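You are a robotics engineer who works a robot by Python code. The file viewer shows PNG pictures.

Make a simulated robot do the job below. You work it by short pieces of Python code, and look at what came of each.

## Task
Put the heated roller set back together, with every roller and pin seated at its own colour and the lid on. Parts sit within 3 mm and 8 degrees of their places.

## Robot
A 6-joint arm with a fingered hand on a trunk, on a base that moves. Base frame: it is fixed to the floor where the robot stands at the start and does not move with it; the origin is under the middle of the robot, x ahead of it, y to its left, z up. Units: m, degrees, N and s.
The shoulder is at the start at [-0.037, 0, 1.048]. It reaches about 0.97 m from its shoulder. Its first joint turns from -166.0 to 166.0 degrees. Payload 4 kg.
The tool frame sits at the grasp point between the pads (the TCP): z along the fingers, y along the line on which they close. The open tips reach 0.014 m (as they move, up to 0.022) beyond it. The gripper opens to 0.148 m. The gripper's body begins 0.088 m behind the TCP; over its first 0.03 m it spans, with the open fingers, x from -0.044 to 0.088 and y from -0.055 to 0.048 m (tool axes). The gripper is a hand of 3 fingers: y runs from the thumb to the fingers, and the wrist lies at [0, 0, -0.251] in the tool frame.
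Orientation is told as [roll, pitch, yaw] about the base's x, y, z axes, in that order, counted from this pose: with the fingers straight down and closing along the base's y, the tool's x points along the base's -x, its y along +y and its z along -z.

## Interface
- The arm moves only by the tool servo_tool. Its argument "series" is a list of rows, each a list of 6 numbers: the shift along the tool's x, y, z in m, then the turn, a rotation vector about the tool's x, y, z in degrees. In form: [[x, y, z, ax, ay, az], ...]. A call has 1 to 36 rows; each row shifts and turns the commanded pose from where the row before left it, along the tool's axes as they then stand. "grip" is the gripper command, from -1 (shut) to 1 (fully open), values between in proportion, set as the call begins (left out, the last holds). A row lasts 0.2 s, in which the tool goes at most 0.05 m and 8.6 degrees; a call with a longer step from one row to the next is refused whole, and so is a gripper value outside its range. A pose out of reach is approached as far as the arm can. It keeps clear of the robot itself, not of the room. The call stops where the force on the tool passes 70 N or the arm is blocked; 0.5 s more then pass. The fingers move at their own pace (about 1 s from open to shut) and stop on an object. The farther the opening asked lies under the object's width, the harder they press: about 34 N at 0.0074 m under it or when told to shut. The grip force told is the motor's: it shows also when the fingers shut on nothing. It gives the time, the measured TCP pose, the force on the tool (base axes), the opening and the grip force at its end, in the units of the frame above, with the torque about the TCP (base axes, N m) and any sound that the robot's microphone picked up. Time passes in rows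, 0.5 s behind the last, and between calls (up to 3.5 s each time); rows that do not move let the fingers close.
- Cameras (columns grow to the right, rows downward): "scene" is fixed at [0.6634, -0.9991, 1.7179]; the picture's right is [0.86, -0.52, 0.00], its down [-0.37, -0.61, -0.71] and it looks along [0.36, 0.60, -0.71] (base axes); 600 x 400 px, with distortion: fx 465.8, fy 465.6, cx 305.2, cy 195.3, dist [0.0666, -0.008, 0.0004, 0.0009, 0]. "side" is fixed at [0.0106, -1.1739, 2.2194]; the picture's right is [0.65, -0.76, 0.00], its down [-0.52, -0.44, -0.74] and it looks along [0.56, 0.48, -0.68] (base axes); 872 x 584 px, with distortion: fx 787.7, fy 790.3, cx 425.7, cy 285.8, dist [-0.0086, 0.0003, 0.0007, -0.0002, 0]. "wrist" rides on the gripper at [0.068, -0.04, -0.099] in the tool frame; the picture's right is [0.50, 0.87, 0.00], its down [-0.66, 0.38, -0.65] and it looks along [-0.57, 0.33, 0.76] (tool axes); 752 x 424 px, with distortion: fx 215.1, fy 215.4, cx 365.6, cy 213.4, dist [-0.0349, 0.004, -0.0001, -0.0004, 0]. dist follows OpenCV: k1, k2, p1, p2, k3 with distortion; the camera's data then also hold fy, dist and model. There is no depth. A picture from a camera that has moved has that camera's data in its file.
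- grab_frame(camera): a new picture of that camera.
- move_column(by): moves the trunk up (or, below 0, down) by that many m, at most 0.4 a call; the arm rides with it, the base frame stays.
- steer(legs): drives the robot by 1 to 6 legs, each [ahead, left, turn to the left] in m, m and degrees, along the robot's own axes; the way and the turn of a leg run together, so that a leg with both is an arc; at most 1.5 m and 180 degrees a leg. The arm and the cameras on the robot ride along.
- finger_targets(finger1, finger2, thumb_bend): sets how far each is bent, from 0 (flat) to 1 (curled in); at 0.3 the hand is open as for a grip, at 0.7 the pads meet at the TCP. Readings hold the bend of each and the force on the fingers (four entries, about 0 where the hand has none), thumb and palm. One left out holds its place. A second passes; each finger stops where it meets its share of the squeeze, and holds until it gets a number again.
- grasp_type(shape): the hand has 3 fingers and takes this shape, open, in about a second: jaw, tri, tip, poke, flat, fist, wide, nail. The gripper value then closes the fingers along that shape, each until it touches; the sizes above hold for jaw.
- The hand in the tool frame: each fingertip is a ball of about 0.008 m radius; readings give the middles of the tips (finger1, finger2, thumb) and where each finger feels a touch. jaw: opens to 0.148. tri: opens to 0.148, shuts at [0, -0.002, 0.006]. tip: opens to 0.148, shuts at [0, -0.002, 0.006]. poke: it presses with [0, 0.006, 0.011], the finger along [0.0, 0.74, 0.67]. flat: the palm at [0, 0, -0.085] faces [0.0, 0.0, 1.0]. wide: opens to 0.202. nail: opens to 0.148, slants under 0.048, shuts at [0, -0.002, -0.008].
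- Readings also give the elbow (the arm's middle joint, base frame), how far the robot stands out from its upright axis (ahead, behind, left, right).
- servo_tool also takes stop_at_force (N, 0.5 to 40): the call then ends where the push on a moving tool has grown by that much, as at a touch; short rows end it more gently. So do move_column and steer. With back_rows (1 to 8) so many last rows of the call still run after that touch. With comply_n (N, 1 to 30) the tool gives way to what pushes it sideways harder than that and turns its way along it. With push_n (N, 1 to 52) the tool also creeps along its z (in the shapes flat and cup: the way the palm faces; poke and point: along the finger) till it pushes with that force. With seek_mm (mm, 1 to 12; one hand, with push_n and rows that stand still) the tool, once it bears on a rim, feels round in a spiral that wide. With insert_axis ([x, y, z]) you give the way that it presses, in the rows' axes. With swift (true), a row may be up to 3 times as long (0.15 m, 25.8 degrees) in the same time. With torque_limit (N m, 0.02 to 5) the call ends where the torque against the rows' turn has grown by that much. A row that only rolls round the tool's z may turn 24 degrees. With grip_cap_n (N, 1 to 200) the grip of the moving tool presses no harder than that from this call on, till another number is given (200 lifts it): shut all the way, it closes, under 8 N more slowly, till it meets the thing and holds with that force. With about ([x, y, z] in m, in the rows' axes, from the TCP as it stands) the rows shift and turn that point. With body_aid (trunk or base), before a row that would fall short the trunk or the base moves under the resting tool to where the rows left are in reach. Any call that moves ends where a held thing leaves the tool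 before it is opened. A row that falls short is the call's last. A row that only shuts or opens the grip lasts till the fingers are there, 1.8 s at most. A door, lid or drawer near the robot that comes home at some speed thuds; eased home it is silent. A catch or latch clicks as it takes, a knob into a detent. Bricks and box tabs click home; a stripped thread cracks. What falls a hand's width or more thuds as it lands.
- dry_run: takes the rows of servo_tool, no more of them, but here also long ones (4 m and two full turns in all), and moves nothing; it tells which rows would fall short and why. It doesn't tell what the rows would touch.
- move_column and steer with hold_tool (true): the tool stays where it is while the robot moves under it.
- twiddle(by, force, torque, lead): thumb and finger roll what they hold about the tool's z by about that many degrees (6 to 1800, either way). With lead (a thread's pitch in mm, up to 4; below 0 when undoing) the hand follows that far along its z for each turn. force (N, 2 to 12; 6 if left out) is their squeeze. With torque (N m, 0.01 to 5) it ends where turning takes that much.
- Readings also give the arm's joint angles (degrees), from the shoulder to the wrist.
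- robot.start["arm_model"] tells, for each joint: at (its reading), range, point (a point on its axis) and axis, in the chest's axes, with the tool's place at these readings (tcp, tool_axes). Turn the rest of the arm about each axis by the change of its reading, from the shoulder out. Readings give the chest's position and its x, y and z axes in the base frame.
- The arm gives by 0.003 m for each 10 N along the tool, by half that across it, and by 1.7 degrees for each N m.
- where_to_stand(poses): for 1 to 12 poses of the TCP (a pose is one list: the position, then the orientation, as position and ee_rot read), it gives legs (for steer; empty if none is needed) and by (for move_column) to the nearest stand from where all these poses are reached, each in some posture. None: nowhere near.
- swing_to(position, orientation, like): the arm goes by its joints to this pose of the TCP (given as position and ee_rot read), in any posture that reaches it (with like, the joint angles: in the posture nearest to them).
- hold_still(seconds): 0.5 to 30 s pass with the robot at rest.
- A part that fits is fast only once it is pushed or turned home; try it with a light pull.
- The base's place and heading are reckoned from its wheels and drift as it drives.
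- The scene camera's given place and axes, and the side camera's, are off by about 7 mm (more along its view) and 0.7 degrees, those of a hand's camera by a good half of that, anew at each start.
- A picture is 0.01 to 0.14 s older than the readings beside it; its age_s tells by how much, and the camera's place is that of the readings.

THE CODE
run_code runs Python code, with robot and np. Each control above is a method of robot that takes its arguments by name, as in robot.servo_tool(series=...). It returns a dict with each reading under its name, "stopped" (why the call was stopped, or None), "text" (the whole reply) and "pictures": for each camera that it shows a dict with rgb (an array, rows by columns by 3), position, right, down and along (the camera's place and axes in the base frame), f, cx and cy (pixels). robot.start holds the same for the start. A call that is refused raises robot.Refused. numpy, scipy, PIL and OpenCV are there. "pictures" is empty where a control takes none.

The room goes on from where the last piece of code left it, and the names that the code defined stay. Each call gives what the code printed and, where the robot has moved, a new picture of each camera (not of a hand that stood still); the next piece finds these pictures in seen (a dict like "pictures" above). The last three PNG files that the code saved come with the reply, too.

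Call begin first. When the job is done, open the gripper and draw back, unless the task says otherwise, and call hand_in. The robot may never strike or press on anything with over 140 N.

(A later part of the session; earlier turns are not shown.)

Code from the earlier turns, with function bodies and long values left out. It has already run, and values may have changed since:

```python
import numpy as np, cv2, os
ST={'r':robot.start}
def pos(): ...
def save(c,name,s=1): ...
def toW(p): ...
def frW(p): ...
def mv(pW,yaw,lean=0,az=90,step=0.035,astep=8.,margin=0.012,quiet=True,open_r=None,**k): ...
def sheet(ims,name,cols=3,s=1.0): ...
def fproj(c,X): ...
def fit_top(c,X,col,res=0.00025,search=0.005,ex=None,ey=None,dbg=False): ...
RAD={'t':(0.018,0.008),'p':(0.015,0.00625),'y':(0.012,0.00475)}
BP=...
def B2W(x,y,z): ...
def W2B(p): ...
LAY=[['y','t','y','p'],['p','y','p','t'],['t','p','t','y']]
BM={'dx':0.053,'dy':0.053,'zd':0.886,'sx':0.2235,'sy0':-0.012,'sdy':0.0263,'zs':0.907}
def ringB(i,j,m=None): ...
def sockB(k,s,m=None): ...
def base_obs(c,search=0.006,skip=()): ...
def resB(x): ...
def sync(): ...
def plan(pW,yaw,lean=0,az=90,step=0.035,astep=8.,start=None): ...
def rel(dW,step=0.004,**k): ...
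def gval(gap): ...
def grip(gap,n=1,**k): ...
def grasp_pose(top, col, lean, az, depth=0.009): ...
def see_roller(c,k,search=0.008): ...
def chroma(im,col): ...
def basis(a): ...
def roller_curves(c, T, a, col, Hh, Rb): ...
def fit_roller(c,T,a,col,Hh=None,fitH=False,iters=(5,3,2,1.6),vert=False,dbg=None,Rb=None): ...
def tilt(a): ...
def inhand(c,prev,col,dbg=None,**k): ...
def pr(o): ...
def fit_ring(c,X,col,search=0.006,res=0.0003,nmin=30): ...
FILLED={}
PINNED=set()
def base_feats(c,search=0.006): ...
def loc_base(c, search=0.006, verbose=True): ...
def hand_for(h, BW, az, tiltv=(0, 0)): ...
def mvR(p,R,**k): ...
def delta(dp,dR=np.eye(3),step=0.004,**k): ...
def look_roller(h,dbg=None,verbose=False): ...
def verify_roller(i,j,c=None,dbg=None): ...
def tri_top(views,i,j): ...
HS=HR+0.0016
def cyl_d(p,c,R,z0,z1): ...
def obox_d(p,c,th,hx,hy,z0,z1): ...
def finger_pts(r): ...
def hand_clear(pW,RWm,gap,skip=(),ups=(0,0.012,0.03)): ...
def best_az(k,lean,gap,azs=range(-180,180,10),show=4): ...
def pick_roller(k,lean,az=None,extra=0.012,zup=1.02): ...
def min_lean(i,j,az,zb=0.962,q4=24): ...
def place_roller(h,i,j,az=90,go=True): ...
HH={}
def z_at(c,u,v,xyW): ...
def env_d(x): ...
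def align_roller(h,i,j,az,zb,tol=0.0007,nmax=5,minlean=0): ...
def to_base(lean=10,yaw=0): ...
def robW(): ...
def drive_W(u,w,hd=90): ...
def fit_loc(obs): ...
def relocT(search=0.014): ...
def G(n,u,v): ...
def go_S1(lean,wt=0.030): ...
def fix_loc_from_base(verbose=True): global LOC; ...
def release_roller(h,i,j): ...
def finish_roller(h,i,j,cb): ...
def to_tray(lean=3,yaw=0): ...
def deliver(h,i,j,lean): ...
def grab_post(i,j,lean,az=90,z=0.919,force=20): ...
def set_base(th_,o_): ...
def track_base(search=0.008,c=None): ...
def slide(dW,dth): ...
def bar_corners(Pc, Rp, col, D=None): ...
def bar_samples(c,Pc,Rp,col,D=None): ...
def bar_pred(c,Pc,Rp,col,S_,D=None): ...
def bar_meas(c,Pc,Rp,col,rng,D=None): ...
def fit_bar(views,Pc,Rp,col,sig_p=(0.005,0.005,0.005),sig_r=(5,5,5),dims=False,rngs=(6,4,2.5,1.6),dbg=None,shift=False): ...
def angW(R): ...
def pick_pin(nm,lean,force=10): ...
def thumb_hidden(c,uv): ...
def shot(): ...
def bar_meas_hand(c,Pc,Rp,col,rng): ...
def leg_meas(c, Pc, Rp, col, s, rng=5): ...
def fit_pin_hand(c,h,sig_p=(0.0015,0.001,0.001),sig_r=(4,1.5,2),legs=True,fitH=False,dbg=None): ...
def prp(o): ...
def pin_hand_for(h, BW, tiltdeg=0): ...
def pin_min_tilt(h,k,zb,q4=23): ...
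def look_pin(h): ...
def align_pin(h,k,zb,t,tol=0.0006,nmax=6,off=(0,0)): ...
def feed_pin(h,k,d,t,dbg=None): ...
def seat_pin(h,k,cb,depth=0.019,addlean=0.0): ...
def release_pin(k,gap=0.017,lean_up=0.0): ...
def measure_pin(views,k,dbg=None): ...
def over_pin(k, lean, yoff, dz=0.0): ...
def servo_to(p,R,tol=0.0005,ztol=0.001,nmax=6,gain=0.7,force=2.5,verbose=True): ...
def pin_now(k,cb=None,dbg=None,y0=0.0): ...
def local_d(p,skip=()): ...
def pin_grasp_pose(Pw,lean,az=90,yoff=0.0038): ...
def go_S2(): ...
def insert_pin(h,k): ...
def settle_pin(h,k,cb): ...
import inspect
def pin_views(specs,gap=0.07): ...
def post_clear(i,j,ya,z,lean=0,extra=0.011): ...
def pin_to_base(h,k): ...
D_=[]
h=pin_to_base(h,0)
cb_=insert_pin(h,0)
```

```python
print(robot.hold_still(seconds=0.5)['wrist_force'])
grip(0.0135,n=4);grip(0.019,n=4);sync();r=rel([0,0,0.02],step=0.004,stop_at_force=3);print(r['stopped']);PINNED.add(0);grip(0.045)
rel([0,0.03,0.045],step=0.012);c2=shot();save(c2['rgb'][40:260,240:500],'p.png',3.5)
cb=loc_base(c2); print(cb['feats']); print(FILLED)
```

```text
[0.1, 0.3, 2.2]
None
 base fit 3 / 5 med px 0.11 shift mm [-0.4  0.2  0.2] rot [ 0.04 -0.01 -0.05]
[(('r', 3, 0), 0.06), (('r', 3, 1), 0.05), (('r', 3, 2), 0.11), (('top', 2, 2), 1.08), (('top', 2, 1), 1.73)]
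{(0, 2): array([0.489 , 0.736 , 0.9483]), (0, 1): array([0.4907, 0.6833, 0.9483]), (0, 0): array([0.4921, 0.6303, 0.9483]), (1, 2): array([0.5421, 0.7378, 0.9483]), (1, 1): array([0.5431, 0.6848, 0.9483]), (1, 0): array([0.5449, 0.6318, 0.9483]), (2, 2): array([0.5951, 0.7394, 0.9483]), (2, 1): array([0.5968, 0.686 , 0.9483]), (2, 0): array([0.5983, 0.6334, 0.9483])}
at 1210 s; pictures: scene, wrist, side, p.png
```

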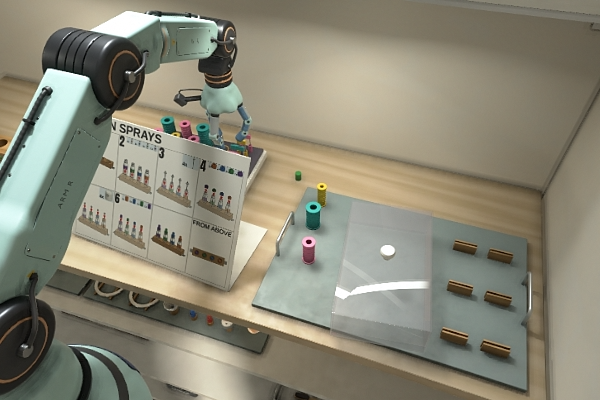

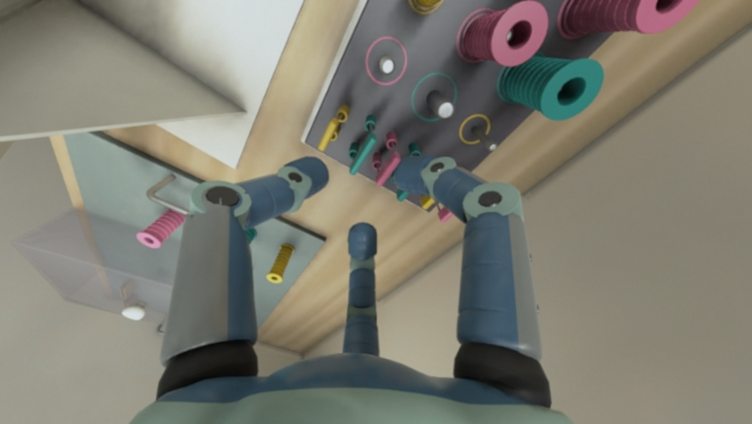

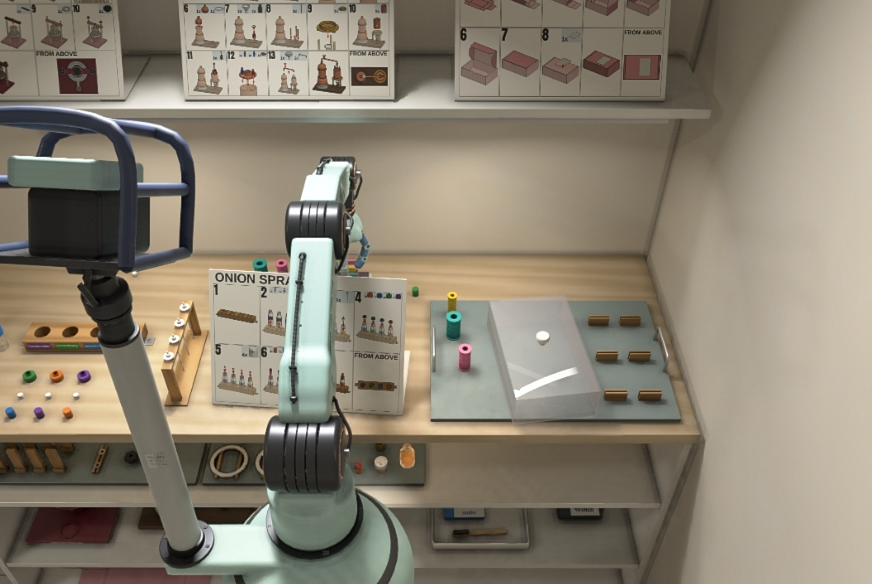

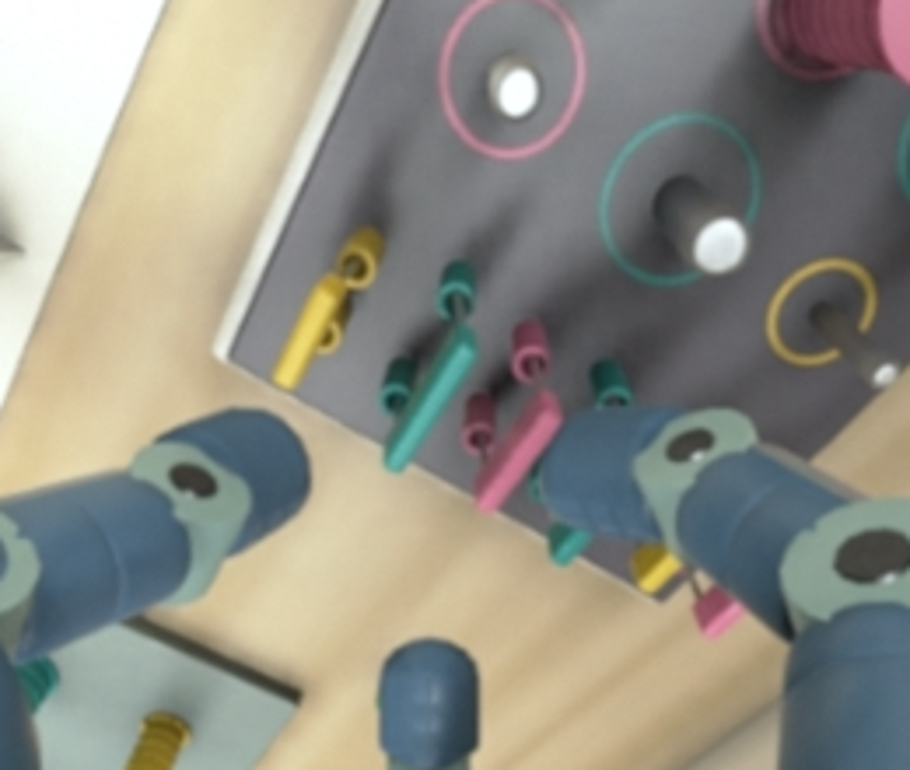

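```python
grip(0.07);VV=[]
for (x,y,z,yaw,ln) in [(0.235,0.04,1.0,0,0),(0.235,0.09,1.0,0,0),(0.17,0.09,1.02,0,0),(0.17,0.05,1.02,-30,0),(0.12,0.07,1.03,0,0),(0.2,0.07,1.02,-60,0)]:
    mv(B2W(x,y,z),yaw+np.degrees(BP['th']),ln,90,step=0.025);VV.append(shot())
for v in VV:
    o=base_obs(v,0.004,skip=set(FILLED));print([(k,a,b,np.round(uv-fproj(v,frW(B2W(*(ringB(a,b) if k=='r' else sockB(a,b)))))[0],1).tolist()) for k,a,b,uv,f in o])
sheet([v['rgb'][:300,150:650] for v in VV],'a.png',3,1.2)
```

```text
[('r', 3, 0, [0.3, 0.6]), ('r', 3, 1, [0.3, 0.4]), ('r', 3, 2, [0.4, 0.3]), ('s', 0, -1, [0.3, 0.5]), ('s', 0, 1, [0.3, 0.7]), ('s', 1, -1, [0.3, 0.5]), ('s', 1, 1, [-0.2, 0.6]), ('s', 2, -1, [0.4, 0.4]), ('s', 2, 1, [0.2, 0.6]), ('s', 3, -1, [0.4, 0.4]), ('s', 4, 1, [0.2, 0.5])]
[('r', 3, 1, [-0.6, 1.5]), ('r', 3, 2, [-0.8, 1.0]), ('s', 0, -1, [0.4, 1.7]), ('s', 0, 1, [0.4, 1.4]), ('s', 1, -1, [0.3, 1.3]), ('s', 2, -1, [-0.0, 1.1]), ('s', 3, -1, [-0.4, 1.1]), ('s', 4, -1, [-0.4, 0.9]), ('s', 4, 1, [-0.4, 0.8]), ('s', 5, -1, [-0.6, 0.8]), ('s', 5, 1, [-0.6, 0.6])]
[('r', 3, 0, [-0.7, 0.8]), ('r', 3, 1, [-0.8, 0.6]), ('r', 3, 2, [-0.8, 0.4]), ('s', 0, -1, [-0.3, 0.6]), ('s', 0, 1, [-0.5, 0.7]), ('s', 1, -1, [-0.7, 0.5]), ('s', 2, -1, [-0.5, 0.5]), ('s', 3, -1, [-0.7, 0.5]), ('s', 4, -1, [-0.6, 0.5]), ('s', 4, 1, [-0.8, 0.5]), ('s', 5, -1, [-0.7, 0.4]), ('s', 5, 1, [-0.9, 0.4])]
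[('r', 3, 0, [-0.8, 0.5]), ('r', 3, 1, [-0.9, 0.5]), ('r', 3, 2, [-1.0, 0.5]), ('s', 0, 1, [-0.6, 0.3]), ('s', 1, -1, [-1.1, 0.4]), ('s', 2, -1, [-1.0, 0.3]), ('s', 3, -1, [-0.7, 0.5]), ('s', 4, -1, [-0.9, 0.4]), ('s', 4, 1, [-0.9, 0.4]), ('s', 5, 1, [-0.9, 0.4])]
[('r', 3, 0, [-0.3, 0.6]), ('r', 3, 1, [-0.4, 0.6]), ('r', 3, 2, [-0.5, 0.5]), ('s', 3, -1, [-0.4, 0.6]), ('s', 4, -1, [-0.6, 0.5]), ('s', 4, 1, [-0.7, 0.5]), ('s', 5, -1, [-0.4, 0.5])]
[('r', 3, 0, [0.3, 1.3]), ('r', 3, 1, [0.1, 1.6]), ('r', 3, 2, [-0.3, 2.0]), ('s', 0, -1, [0.5, 0.9]), ('s', 0, 1, [0.3, 0.7]), ('s', 1, 1, [0.2, 1.1]), ('s', 2, -1, [0.3, 0.9]), ('s', 3, -1, [-0.1, 1.3]), ('s', 4, -1, [-0.2, 1.2]), ('s', 5, -1, [-0.3, 1.3]), ('s', 5, 1, [-0.5, 1.7])]
at 1220 s; pictures: scene, wrist, side, a.png
```

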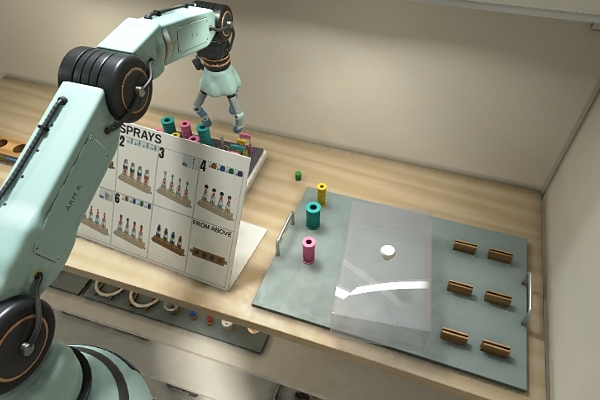

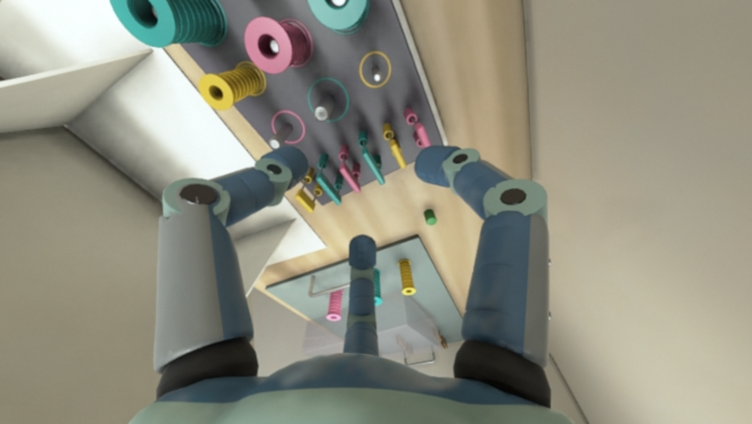

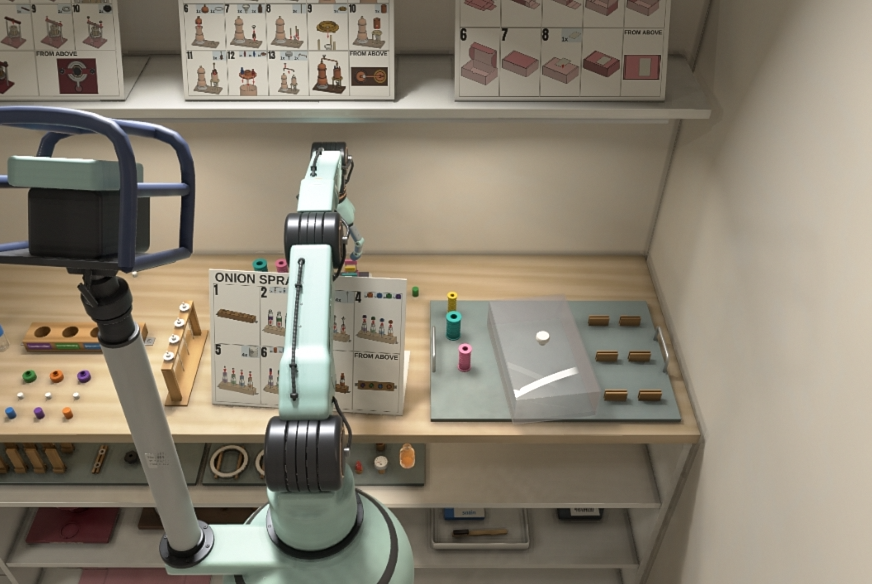

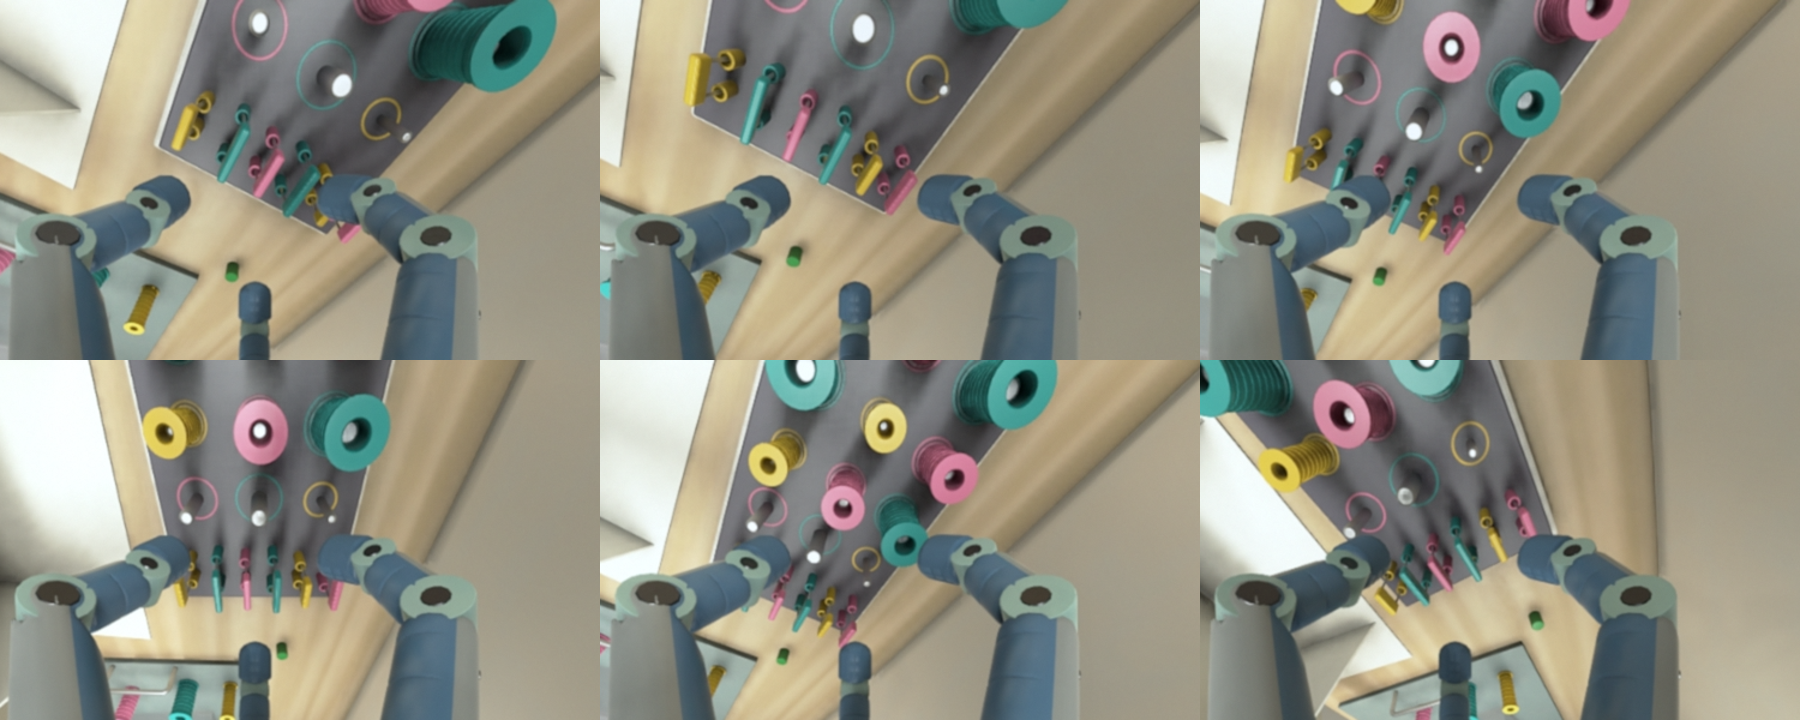

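```python
USETOP={'on':True}
def base_feats(c,search=0.006):
    o=[(uv,B2W(*(ringB(a,b) if k=='r' else sockB(a,b))),1.0 if k=='r' else 0.8,(k,a,b)) for k,a,b,uv,f in base_obs(c,search,skip=set(FILLED))]
    if USETOP['on']:
        for (i,j),X in FILLED.items():
            if X is None: continue
            uv=fproj(c,frW(X))[0]
            if not(10<uv[0]<742 and 10<uv[1]<370): continue
            f=fit_top(c,frW(X),LAY[j][i],search=search)
            if f and f['inl']>=80 and abs(f['R']-RAD[LAY[j][i]][0])<0.0007: o.append((f['uv'],X,0.5,('top',i,j)))
    return o
def remeasure(views):
    USETOP['on']=False
    try: Vb=[loc_base(v,verbose=False) for v in views]
    finally: USETOP['on']=True
    Vb=[v for v in Vb if v is not None and v['nfeat']>=5];print('views',[(v['nfeat'],(v['dtp']*1000).round(1).tolist()) for v in Vb])
    for (i,j) in sorted(FILLED):
        X0=frW(B2W(i*BM['dx'],j*BM['dy'],BM['zd']+HS));P=[]
        for v in Vb:
            uv=fproj(v,X0)[0]
            if not(10<uv[0]<742 and 10<uv[1]<370): continue
            f=fit_top(v,X0,LAY[j][i])
            if f and f['inl']>=80 and abs(f['R']-RAD[LAY[j][i]][0])<0.0007: P.append(toW(f['X']))
        if P:
            X=np.median(P,0);FILLED[(i,j)]=X;print((i,j),len(P),'off',((W2B(X)-[i*BM['dx'],j*BM['dy'],0])[:2]*1000).round(1),'sd',(np.std(P,0)[:2]*1000).round(2))
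    return Vb
Vb=remeasure(VV)
for k in range(6): measure_pin(Vb,k)
for v in VV: loc_base(v)
```

```text
views [(11, [-0.1, -0.4, -0.4]), (11, [-1.0, -0.2, 0.8]), (12, [-0.9, 0.4, 0.1]), (10, [-0.6, 0.9, 0.1]), (8, [-0.9, 0.0, -0.1]), (10, [-1.4, 0.8, 0.7])]
(0, 2) 1 off [0.2 0.4] sd [0. 0.]
(1, 1) 1 off [0.4 0.5] sd [0. 0.]
(1, 2) 1 off [0.1 0.5] sd [0. 0.]
(2, 0) 3 off [0.2 0.5] sd [0.09 0.01]
(2, 1) 4 off [0.  0.6] sd [0.09 0.04]
(2, 2) 4 off [0.  0.8] sd [0.08 0.11]
 pin 0 y bar centre rel. socket foot mm [ 0.2 -2.8 48.5] rot [ 1.5  1.7 -0.8] [57, 99, 63, 44, 0, 56] 257
 pin 1 t bar centre rel. socket foot mm [-0.1  2.5 49. ] rot [-9.3  1.6 -0.3] [62, 112, 42, 58, 8, 45] 296
 pin 2 p bar centre rel. socket foot mm [-0.1  2.9 49.4] rot [-0.7  1.1  0.4] [77, 84, 0, 57, 43, 49] 264
 pin 3 t bar centre rel. socket foot mm [ 0.5  3.4 48.1] rot [2.  2.4 0.7] [97, 94, 64, 62, 53, 46] 342
 pin 4 y bar centre rel. socket foot mm [ 0.   2.5 49. ] rot [ 0.4  2.2 -0.4] [20, 61, 44, 38, 32, 59] 208
 pin 5 p bar centre rel. socket foot mm [ 0.3  2.6 49.1] rot [-3.   1.1  0.3] [40, 85, 56, 50, 45, 32] 295
 base fit 12 / 12 med px 0.1 shift mm [-0.  -0.4 -0.5] rot [ 0.03  0.04 -0.08]
 base fit 11 / 11 med px 0.12 shift mm [-1.  -0.2  0.8] rot [-0.02  0.   -0.05]
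 base fit 14 / 14 med px 0.1 shift mm [-0.9  0.4  0. ] rot [ 0.01  0.02 -0.03]
 base fit 13 / 13 med px 0.08 shift mm [-0.7  0.9  0.1] rot [-0.03 -0.01  0.05]
 base fit 14 / 14 med px 0.07 shift mm [-0.9  0.  -0. ] rot [0.   0.   0.06]
 base fit 12 / 13 med px 0.18 shift mm [-1.3  0.8  0.6] rot [-0.   -0.   -0.06]
at 1220 s; pictures: none, as the robot has not moved
```

```python
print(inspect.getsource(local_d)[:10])
keepF=dict(FILLED)
for add in([(3,2)],[(3,2),(3,1)]):
    for a in add: FILLED[a]=None
    for ij in((3,1),(3,0)):
        if ij in FILLED: continue
        for z,ex in((0.922,0.007),(0.925,0.007)):
            print(add,ij,z,[(ya,round(float(post_clear(*ij,ya,z,extra=ex)[0])*1000,1)) for ya in range(-50,16,5)])
    FILLED.clear();FILLED.update(keepF)
for ij in((3,2),(3,1),(3,0)): print(ij,[min_lean(*ij,az) for az in(62,75,90)])
print(robW())
```

```text
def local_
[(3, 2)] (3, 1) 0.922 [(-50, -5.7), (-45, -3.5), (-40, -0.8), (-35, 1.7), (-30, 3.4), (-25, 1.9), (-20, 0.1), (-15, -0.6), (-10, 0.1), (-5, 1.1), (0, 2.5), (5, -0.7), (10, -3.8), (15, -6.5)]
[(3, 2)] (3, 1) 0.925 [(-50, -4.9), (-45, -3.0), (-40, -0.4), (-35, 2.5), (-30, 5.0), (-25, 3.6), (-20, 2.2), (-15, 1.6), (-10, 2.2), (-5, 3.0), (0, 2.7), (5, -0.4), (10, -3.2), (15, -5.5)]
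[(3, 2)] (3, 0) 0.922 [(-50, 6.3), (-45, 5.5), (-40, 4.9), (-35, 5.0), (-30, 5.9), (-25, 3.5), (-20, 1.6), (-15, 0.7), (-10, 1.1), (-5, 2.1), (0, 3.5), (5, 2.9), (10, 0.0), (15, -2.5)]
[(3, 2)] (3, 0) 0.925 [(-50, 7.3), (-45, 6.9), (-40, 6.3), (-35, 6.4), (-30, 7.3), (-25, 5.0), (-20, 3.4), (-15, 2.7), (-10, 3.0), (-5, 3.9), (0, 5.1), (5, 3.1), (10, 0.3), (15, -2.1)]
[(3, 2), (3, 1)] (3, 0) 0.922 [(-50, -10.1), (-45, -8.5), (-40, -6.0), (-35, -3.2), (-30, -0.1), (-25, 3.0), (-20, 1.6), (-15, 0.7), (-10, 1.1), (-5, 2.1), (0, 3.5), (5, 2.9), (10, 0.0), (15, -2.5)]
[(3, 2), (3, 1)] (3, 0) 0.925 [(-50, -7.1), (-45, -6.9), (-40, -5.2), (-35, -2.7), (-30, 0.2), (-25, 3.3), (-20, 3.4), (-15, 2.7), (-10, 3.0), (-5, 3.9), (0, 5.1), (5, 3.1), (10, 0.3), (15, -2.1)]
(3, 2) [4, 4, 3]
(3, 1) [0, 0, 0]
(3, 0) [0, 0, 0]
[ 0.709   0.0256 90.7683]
at 1220 s; pictures: none, as the robot has not moved
```

```python
grip(0.04);mv(B2W(0.22,0.06,1.02),0,3,90);to_tray();h=pick_roller('y1',8,extra=0.010);HH['h']=h
```

```text
az options [(11.76, 120, np.float64(12.7), 't1', 61, -60), (11.76, 60, np.float64(14.8), 't1', 66, 9), (11.68, 130, np.float64(19.5), 't1', 59, -70), (11.68, 50, np.float64(21.8), 't1', 66, 21)]
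 roller seen off [0.5 1.1 0. ]
 pregrasp err [-0.2  0.7 -0.3] [-0.3  0.6 -0.2] [60, 53, 25, 18, 12]
 gap 0.0168 [10.0, 10.5, 0.1, 0.0, 9.6, 0.0]
top_t [ 0.5  2.  -6.5] bot_t [ 0.2 -4.  53.2] lean 5.7 tilt [ 0.7 -2. ] n [60, 55, 25, 8, 5] rms 0.16
at 1239 s; pictures: scene, wrist, side, h.png
```

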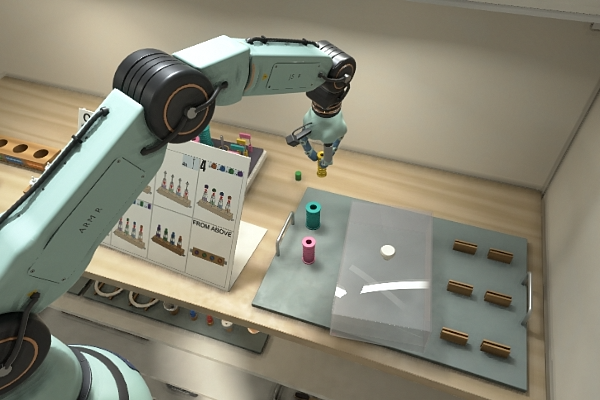

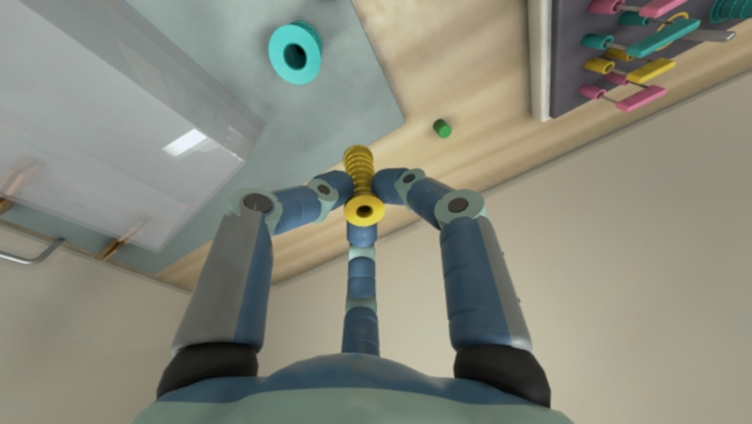

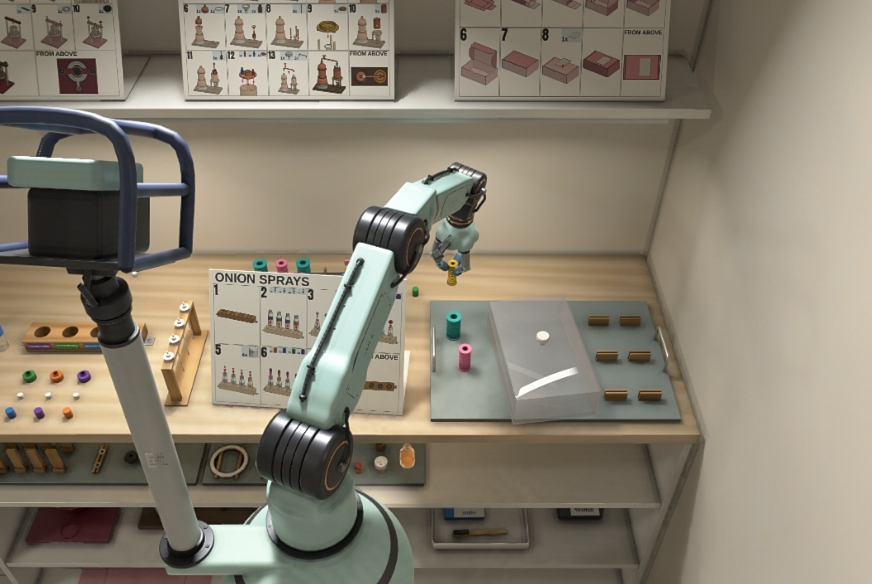

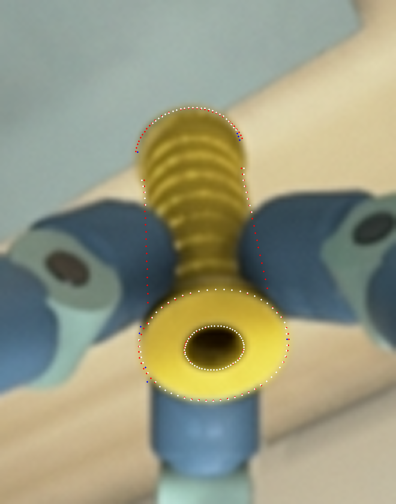

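```python
to_base(lean=6);mv((0.68,0.70,1.02),-28,6,62);fix_loc_from_base();cb,h=look_roller(h);pr(h);HH['h']=h
place_roller(h,3,2,az=62);
```

```text
base fit 10 / 10 med px 0.08 shift mm [-0.6  0.1  0.5] rot [-0.01  0.02 -0.02]
 robot [ 0.7081  0.0257 90.7501]
top_t [ 0.   1.4 -6.4] bot_t [ 0.8 -3.5 53.4] lean 4.7 tilt [ 0.2 -1.2] n [48, 40, 25, 4, 5] rms 0.23
 min lean 4
  it0 err [ 2.   1.2 26.6] tilt [-1.5 -0.6] lean 3.6 nf 10 [49, 54, 30, 6, 1] q4 30.1
  it1 err [ 0.1  2.2 -0.6] tilt [ 0.1 -1.2] lean 2.7 nf 6 [51, 39, 29, 6, 6] q4 30.8
  it2 err [ 0.3  0.6 -0.3] tilt [ 0.3 -0.2] lean 2.7 nf 6 [53, 44, 29, 6, 5] q4 27.1
  it3 err [ 0.  -1.9  0.4] tilt [0.6 0.8] lean 3.6 nf 6 [51, 46, 30, 6, 5] q4 28.3
  it4 err [-0.1 -0.   0.9] tilt [-0.4 -0.1] lean 3.7 nf 6 [48, 42, 20, 6, 5] q4 30.8
 sank 16.2 None [-0.3, -0.3, -0.3] bottom [ -0.4  -0.4 -13.4] tilt [-0.8  1.3]
 release at 4 mm, clearance 10.9 (2, 1)
 lowered None [0.0, 2.1, 0.7]
 bottom above deck 4.9
 after release: top off (if seated) [-0.2  0.6] R 12.05 116
at 1258 s; pictures: scene, wrist, side, p.png
```

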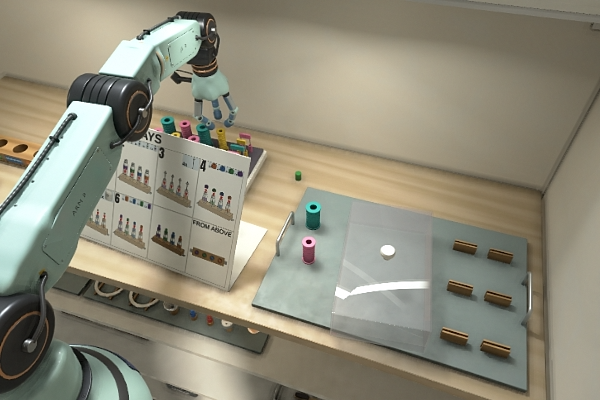

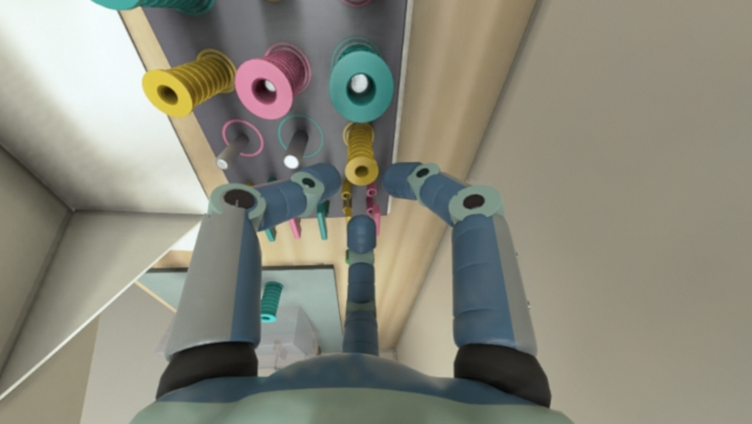

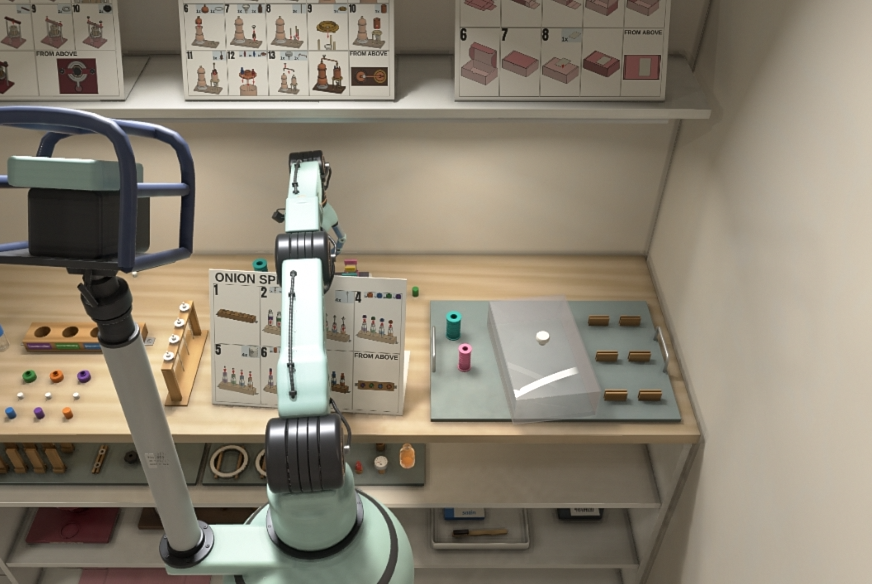

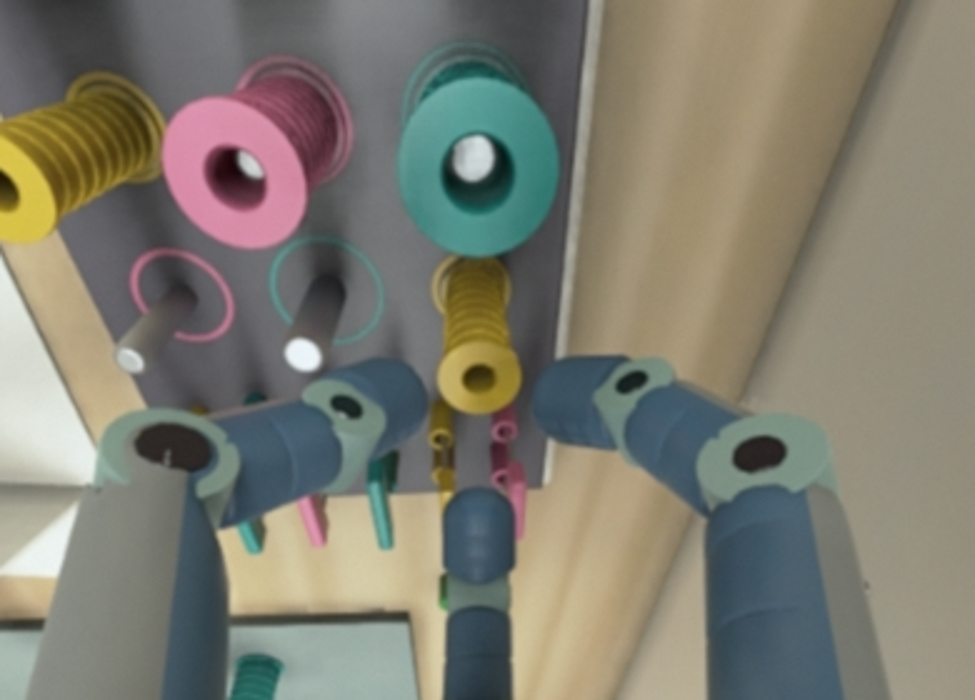

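```python
to_tray();h=pick_roller('t1',1,extra=0.010);HH['h']=h
to_base(lean=2);mv((0.68,0.68,1.02),-28,1,62);fix_loc_from_base();cb,h=look_roller(h);pr(h);HH['h']=h
place_roller(h,3,1,az=62);
```

```text
az options [(12.0, 90, np.float64(23.2), 'handle0.9', 77, -26), (11.92, 80, np.float64(28.0), 'lid', 77, -16), (11.84, 110, np.float64(13.9), 'handle0.9', 77, -47), (11.84, 70, np.float64(26.2), 'handle0.9', 77, -6)]
 roller seen off [-1.   1.1  0. ]
 pregrasp err [-1.7 -0.6  2. ] [-1.  -0.2  0.8] [57, 47, 32, 13, 15]
 pregrasp err [-0.6  0.2  1.3] [0.  0.5 0.4] [59, 48, 28, 12, 14]
 gap 0.0276 [9.8, 9.9, 0.0, 0.0, 10.1, 0.0]
top_t [-0.3  2.4 -3.8] bot_t [-1.7  0.8 56.2] lean 2.0 tilt [-1.3  0.7] n [52, 48, 28, 5, 4] rms 0.21
 base fit 9 / 9 med px 0.12 shift mm [0.9 1.4 0.2] rot [-0.04  0.02  0.11]
 robot [ 0.7103  0.027  90.8557]
top_t [-0.3  2.5 -3.9] bot_t [-1.4  0.2 56.1] lean 2.5 tilt [-0.5  1.6] n [42, 45, 21, 2, 3] rms 0.21
 min lean 0
  it0 err [ 1.1 -2.5 25.8] tilt [-0.1  0.4] lean 2.8 nf 6 [44, 47, 22, 6, 4] q4 58.4
  it1 err [-0.2  1.3  1.1] tilt [-0.   0.4] lean 2.8 nf 6 [44, 41, 23, 6, 4] q4 58.1
  it2 err [ 0.1  0.2 -0.1] tilt [-0.1  0.3] lean 2.7 nf 5 [44, 42, 24, 6, 5] q4 58.6
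 sank 17.2 None [0.8, -0.4, -0.2] bottom [ -0.7  -0.4 -13.3] tilt [-0.3  0.8]
 release at 4 mm, clearance 6.8 ('pin', 2)
 lowered None [-0.2, 0.3, 0.8]
 bottom above deck 4.9
 after release: top off (if seated) [0.1 0. ] R 17.88 111
at 1291 s; pictures: scene, wrist, side, h.png, p.png
```

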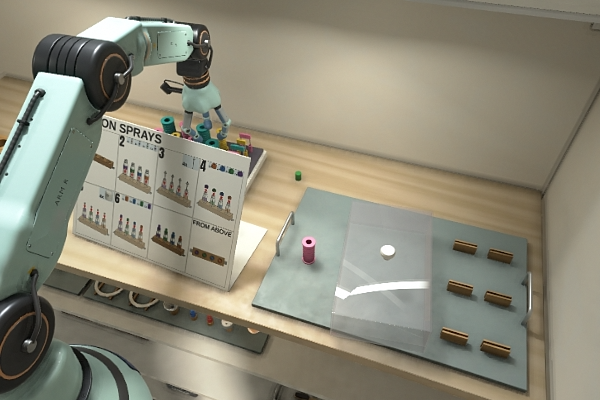

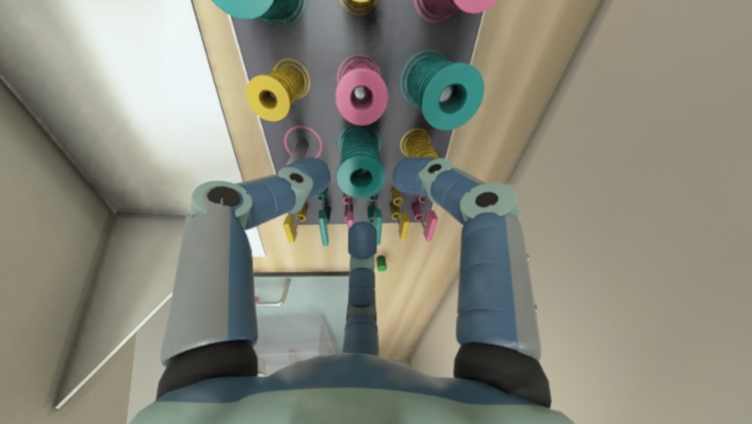

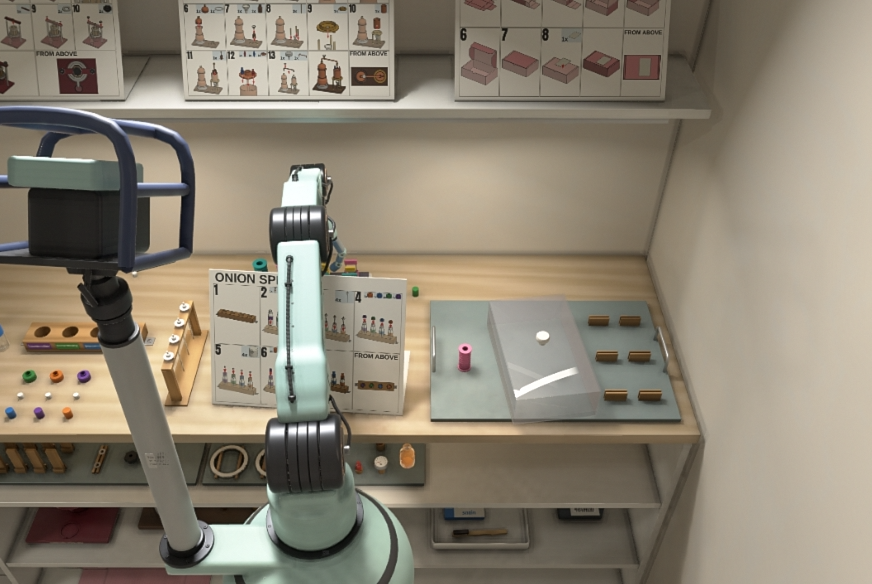

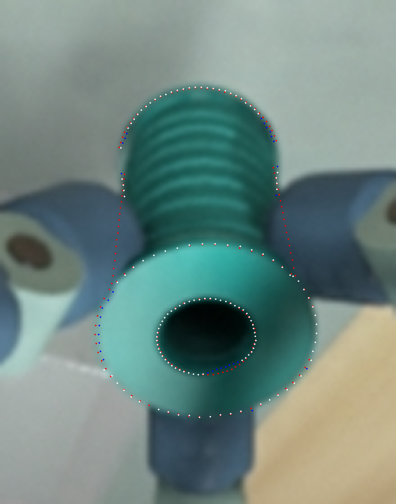

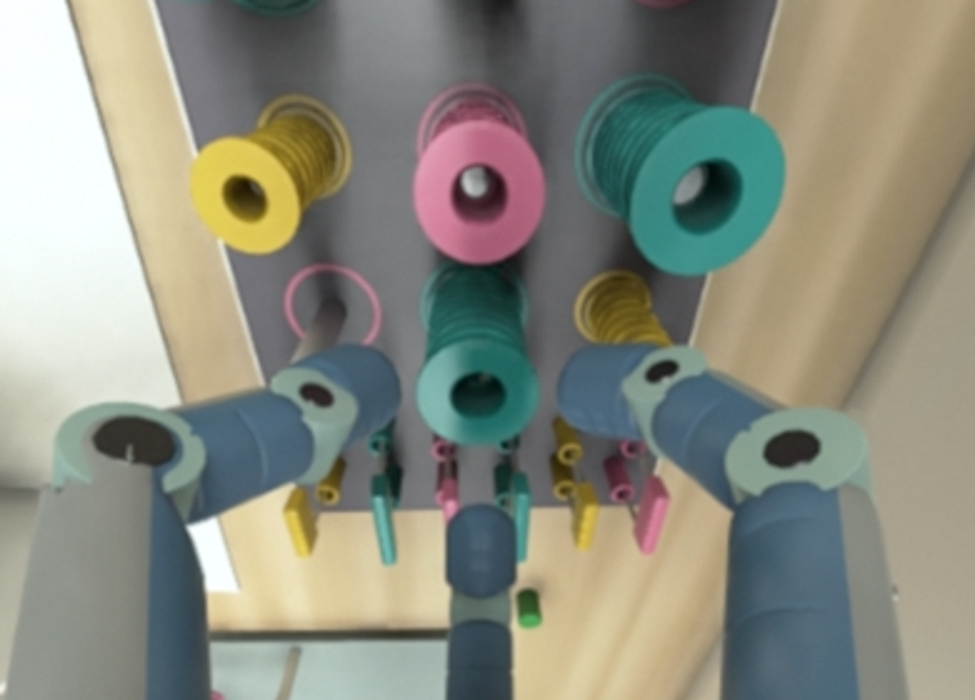

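```python
grip(0.03);rel([0,0,0.035],step=0.015);VB=[]
for (x,y,z,yaw,ln) in [(0.02,0.05,1.02,-30,0),(0.03,0.03,1.03,20,0),(0.10,0.025,1.05,60,0),(0.22,0.02,1.04,60,0),(0.28,0.03,1.0,110,0)]:
    try: mv(B2W(x,y,z),yaw+np.degrees(BP['th']),ln,90,step=0.03);VB.append(shot());print(ST['r']['joint angles'])
    except RuntimeError as e: print(x,y,e)
sheet([v['rgb'] for v in VB],'a.png',2,1.2)
```

```text
[-16.3, 57.7, 0.0, 42.4, -1.4, 76.4, 45.6]
[-15.9, 51.4, 0.0, 53.3, -1.0, 71.5, -4.9]
[-10.1, 46.7, 0.0, 58.9, -0.6, 70.6, -50.4]
[0.6, 44.3, 0.0, 64.8, 0.2, 67.0, -61.8]
[6.1, 49.3, 0.0, 62.2, 0.7, 64.7, -117.2]
at 1304 s; pictures: scene, wrist, side, a.png
```

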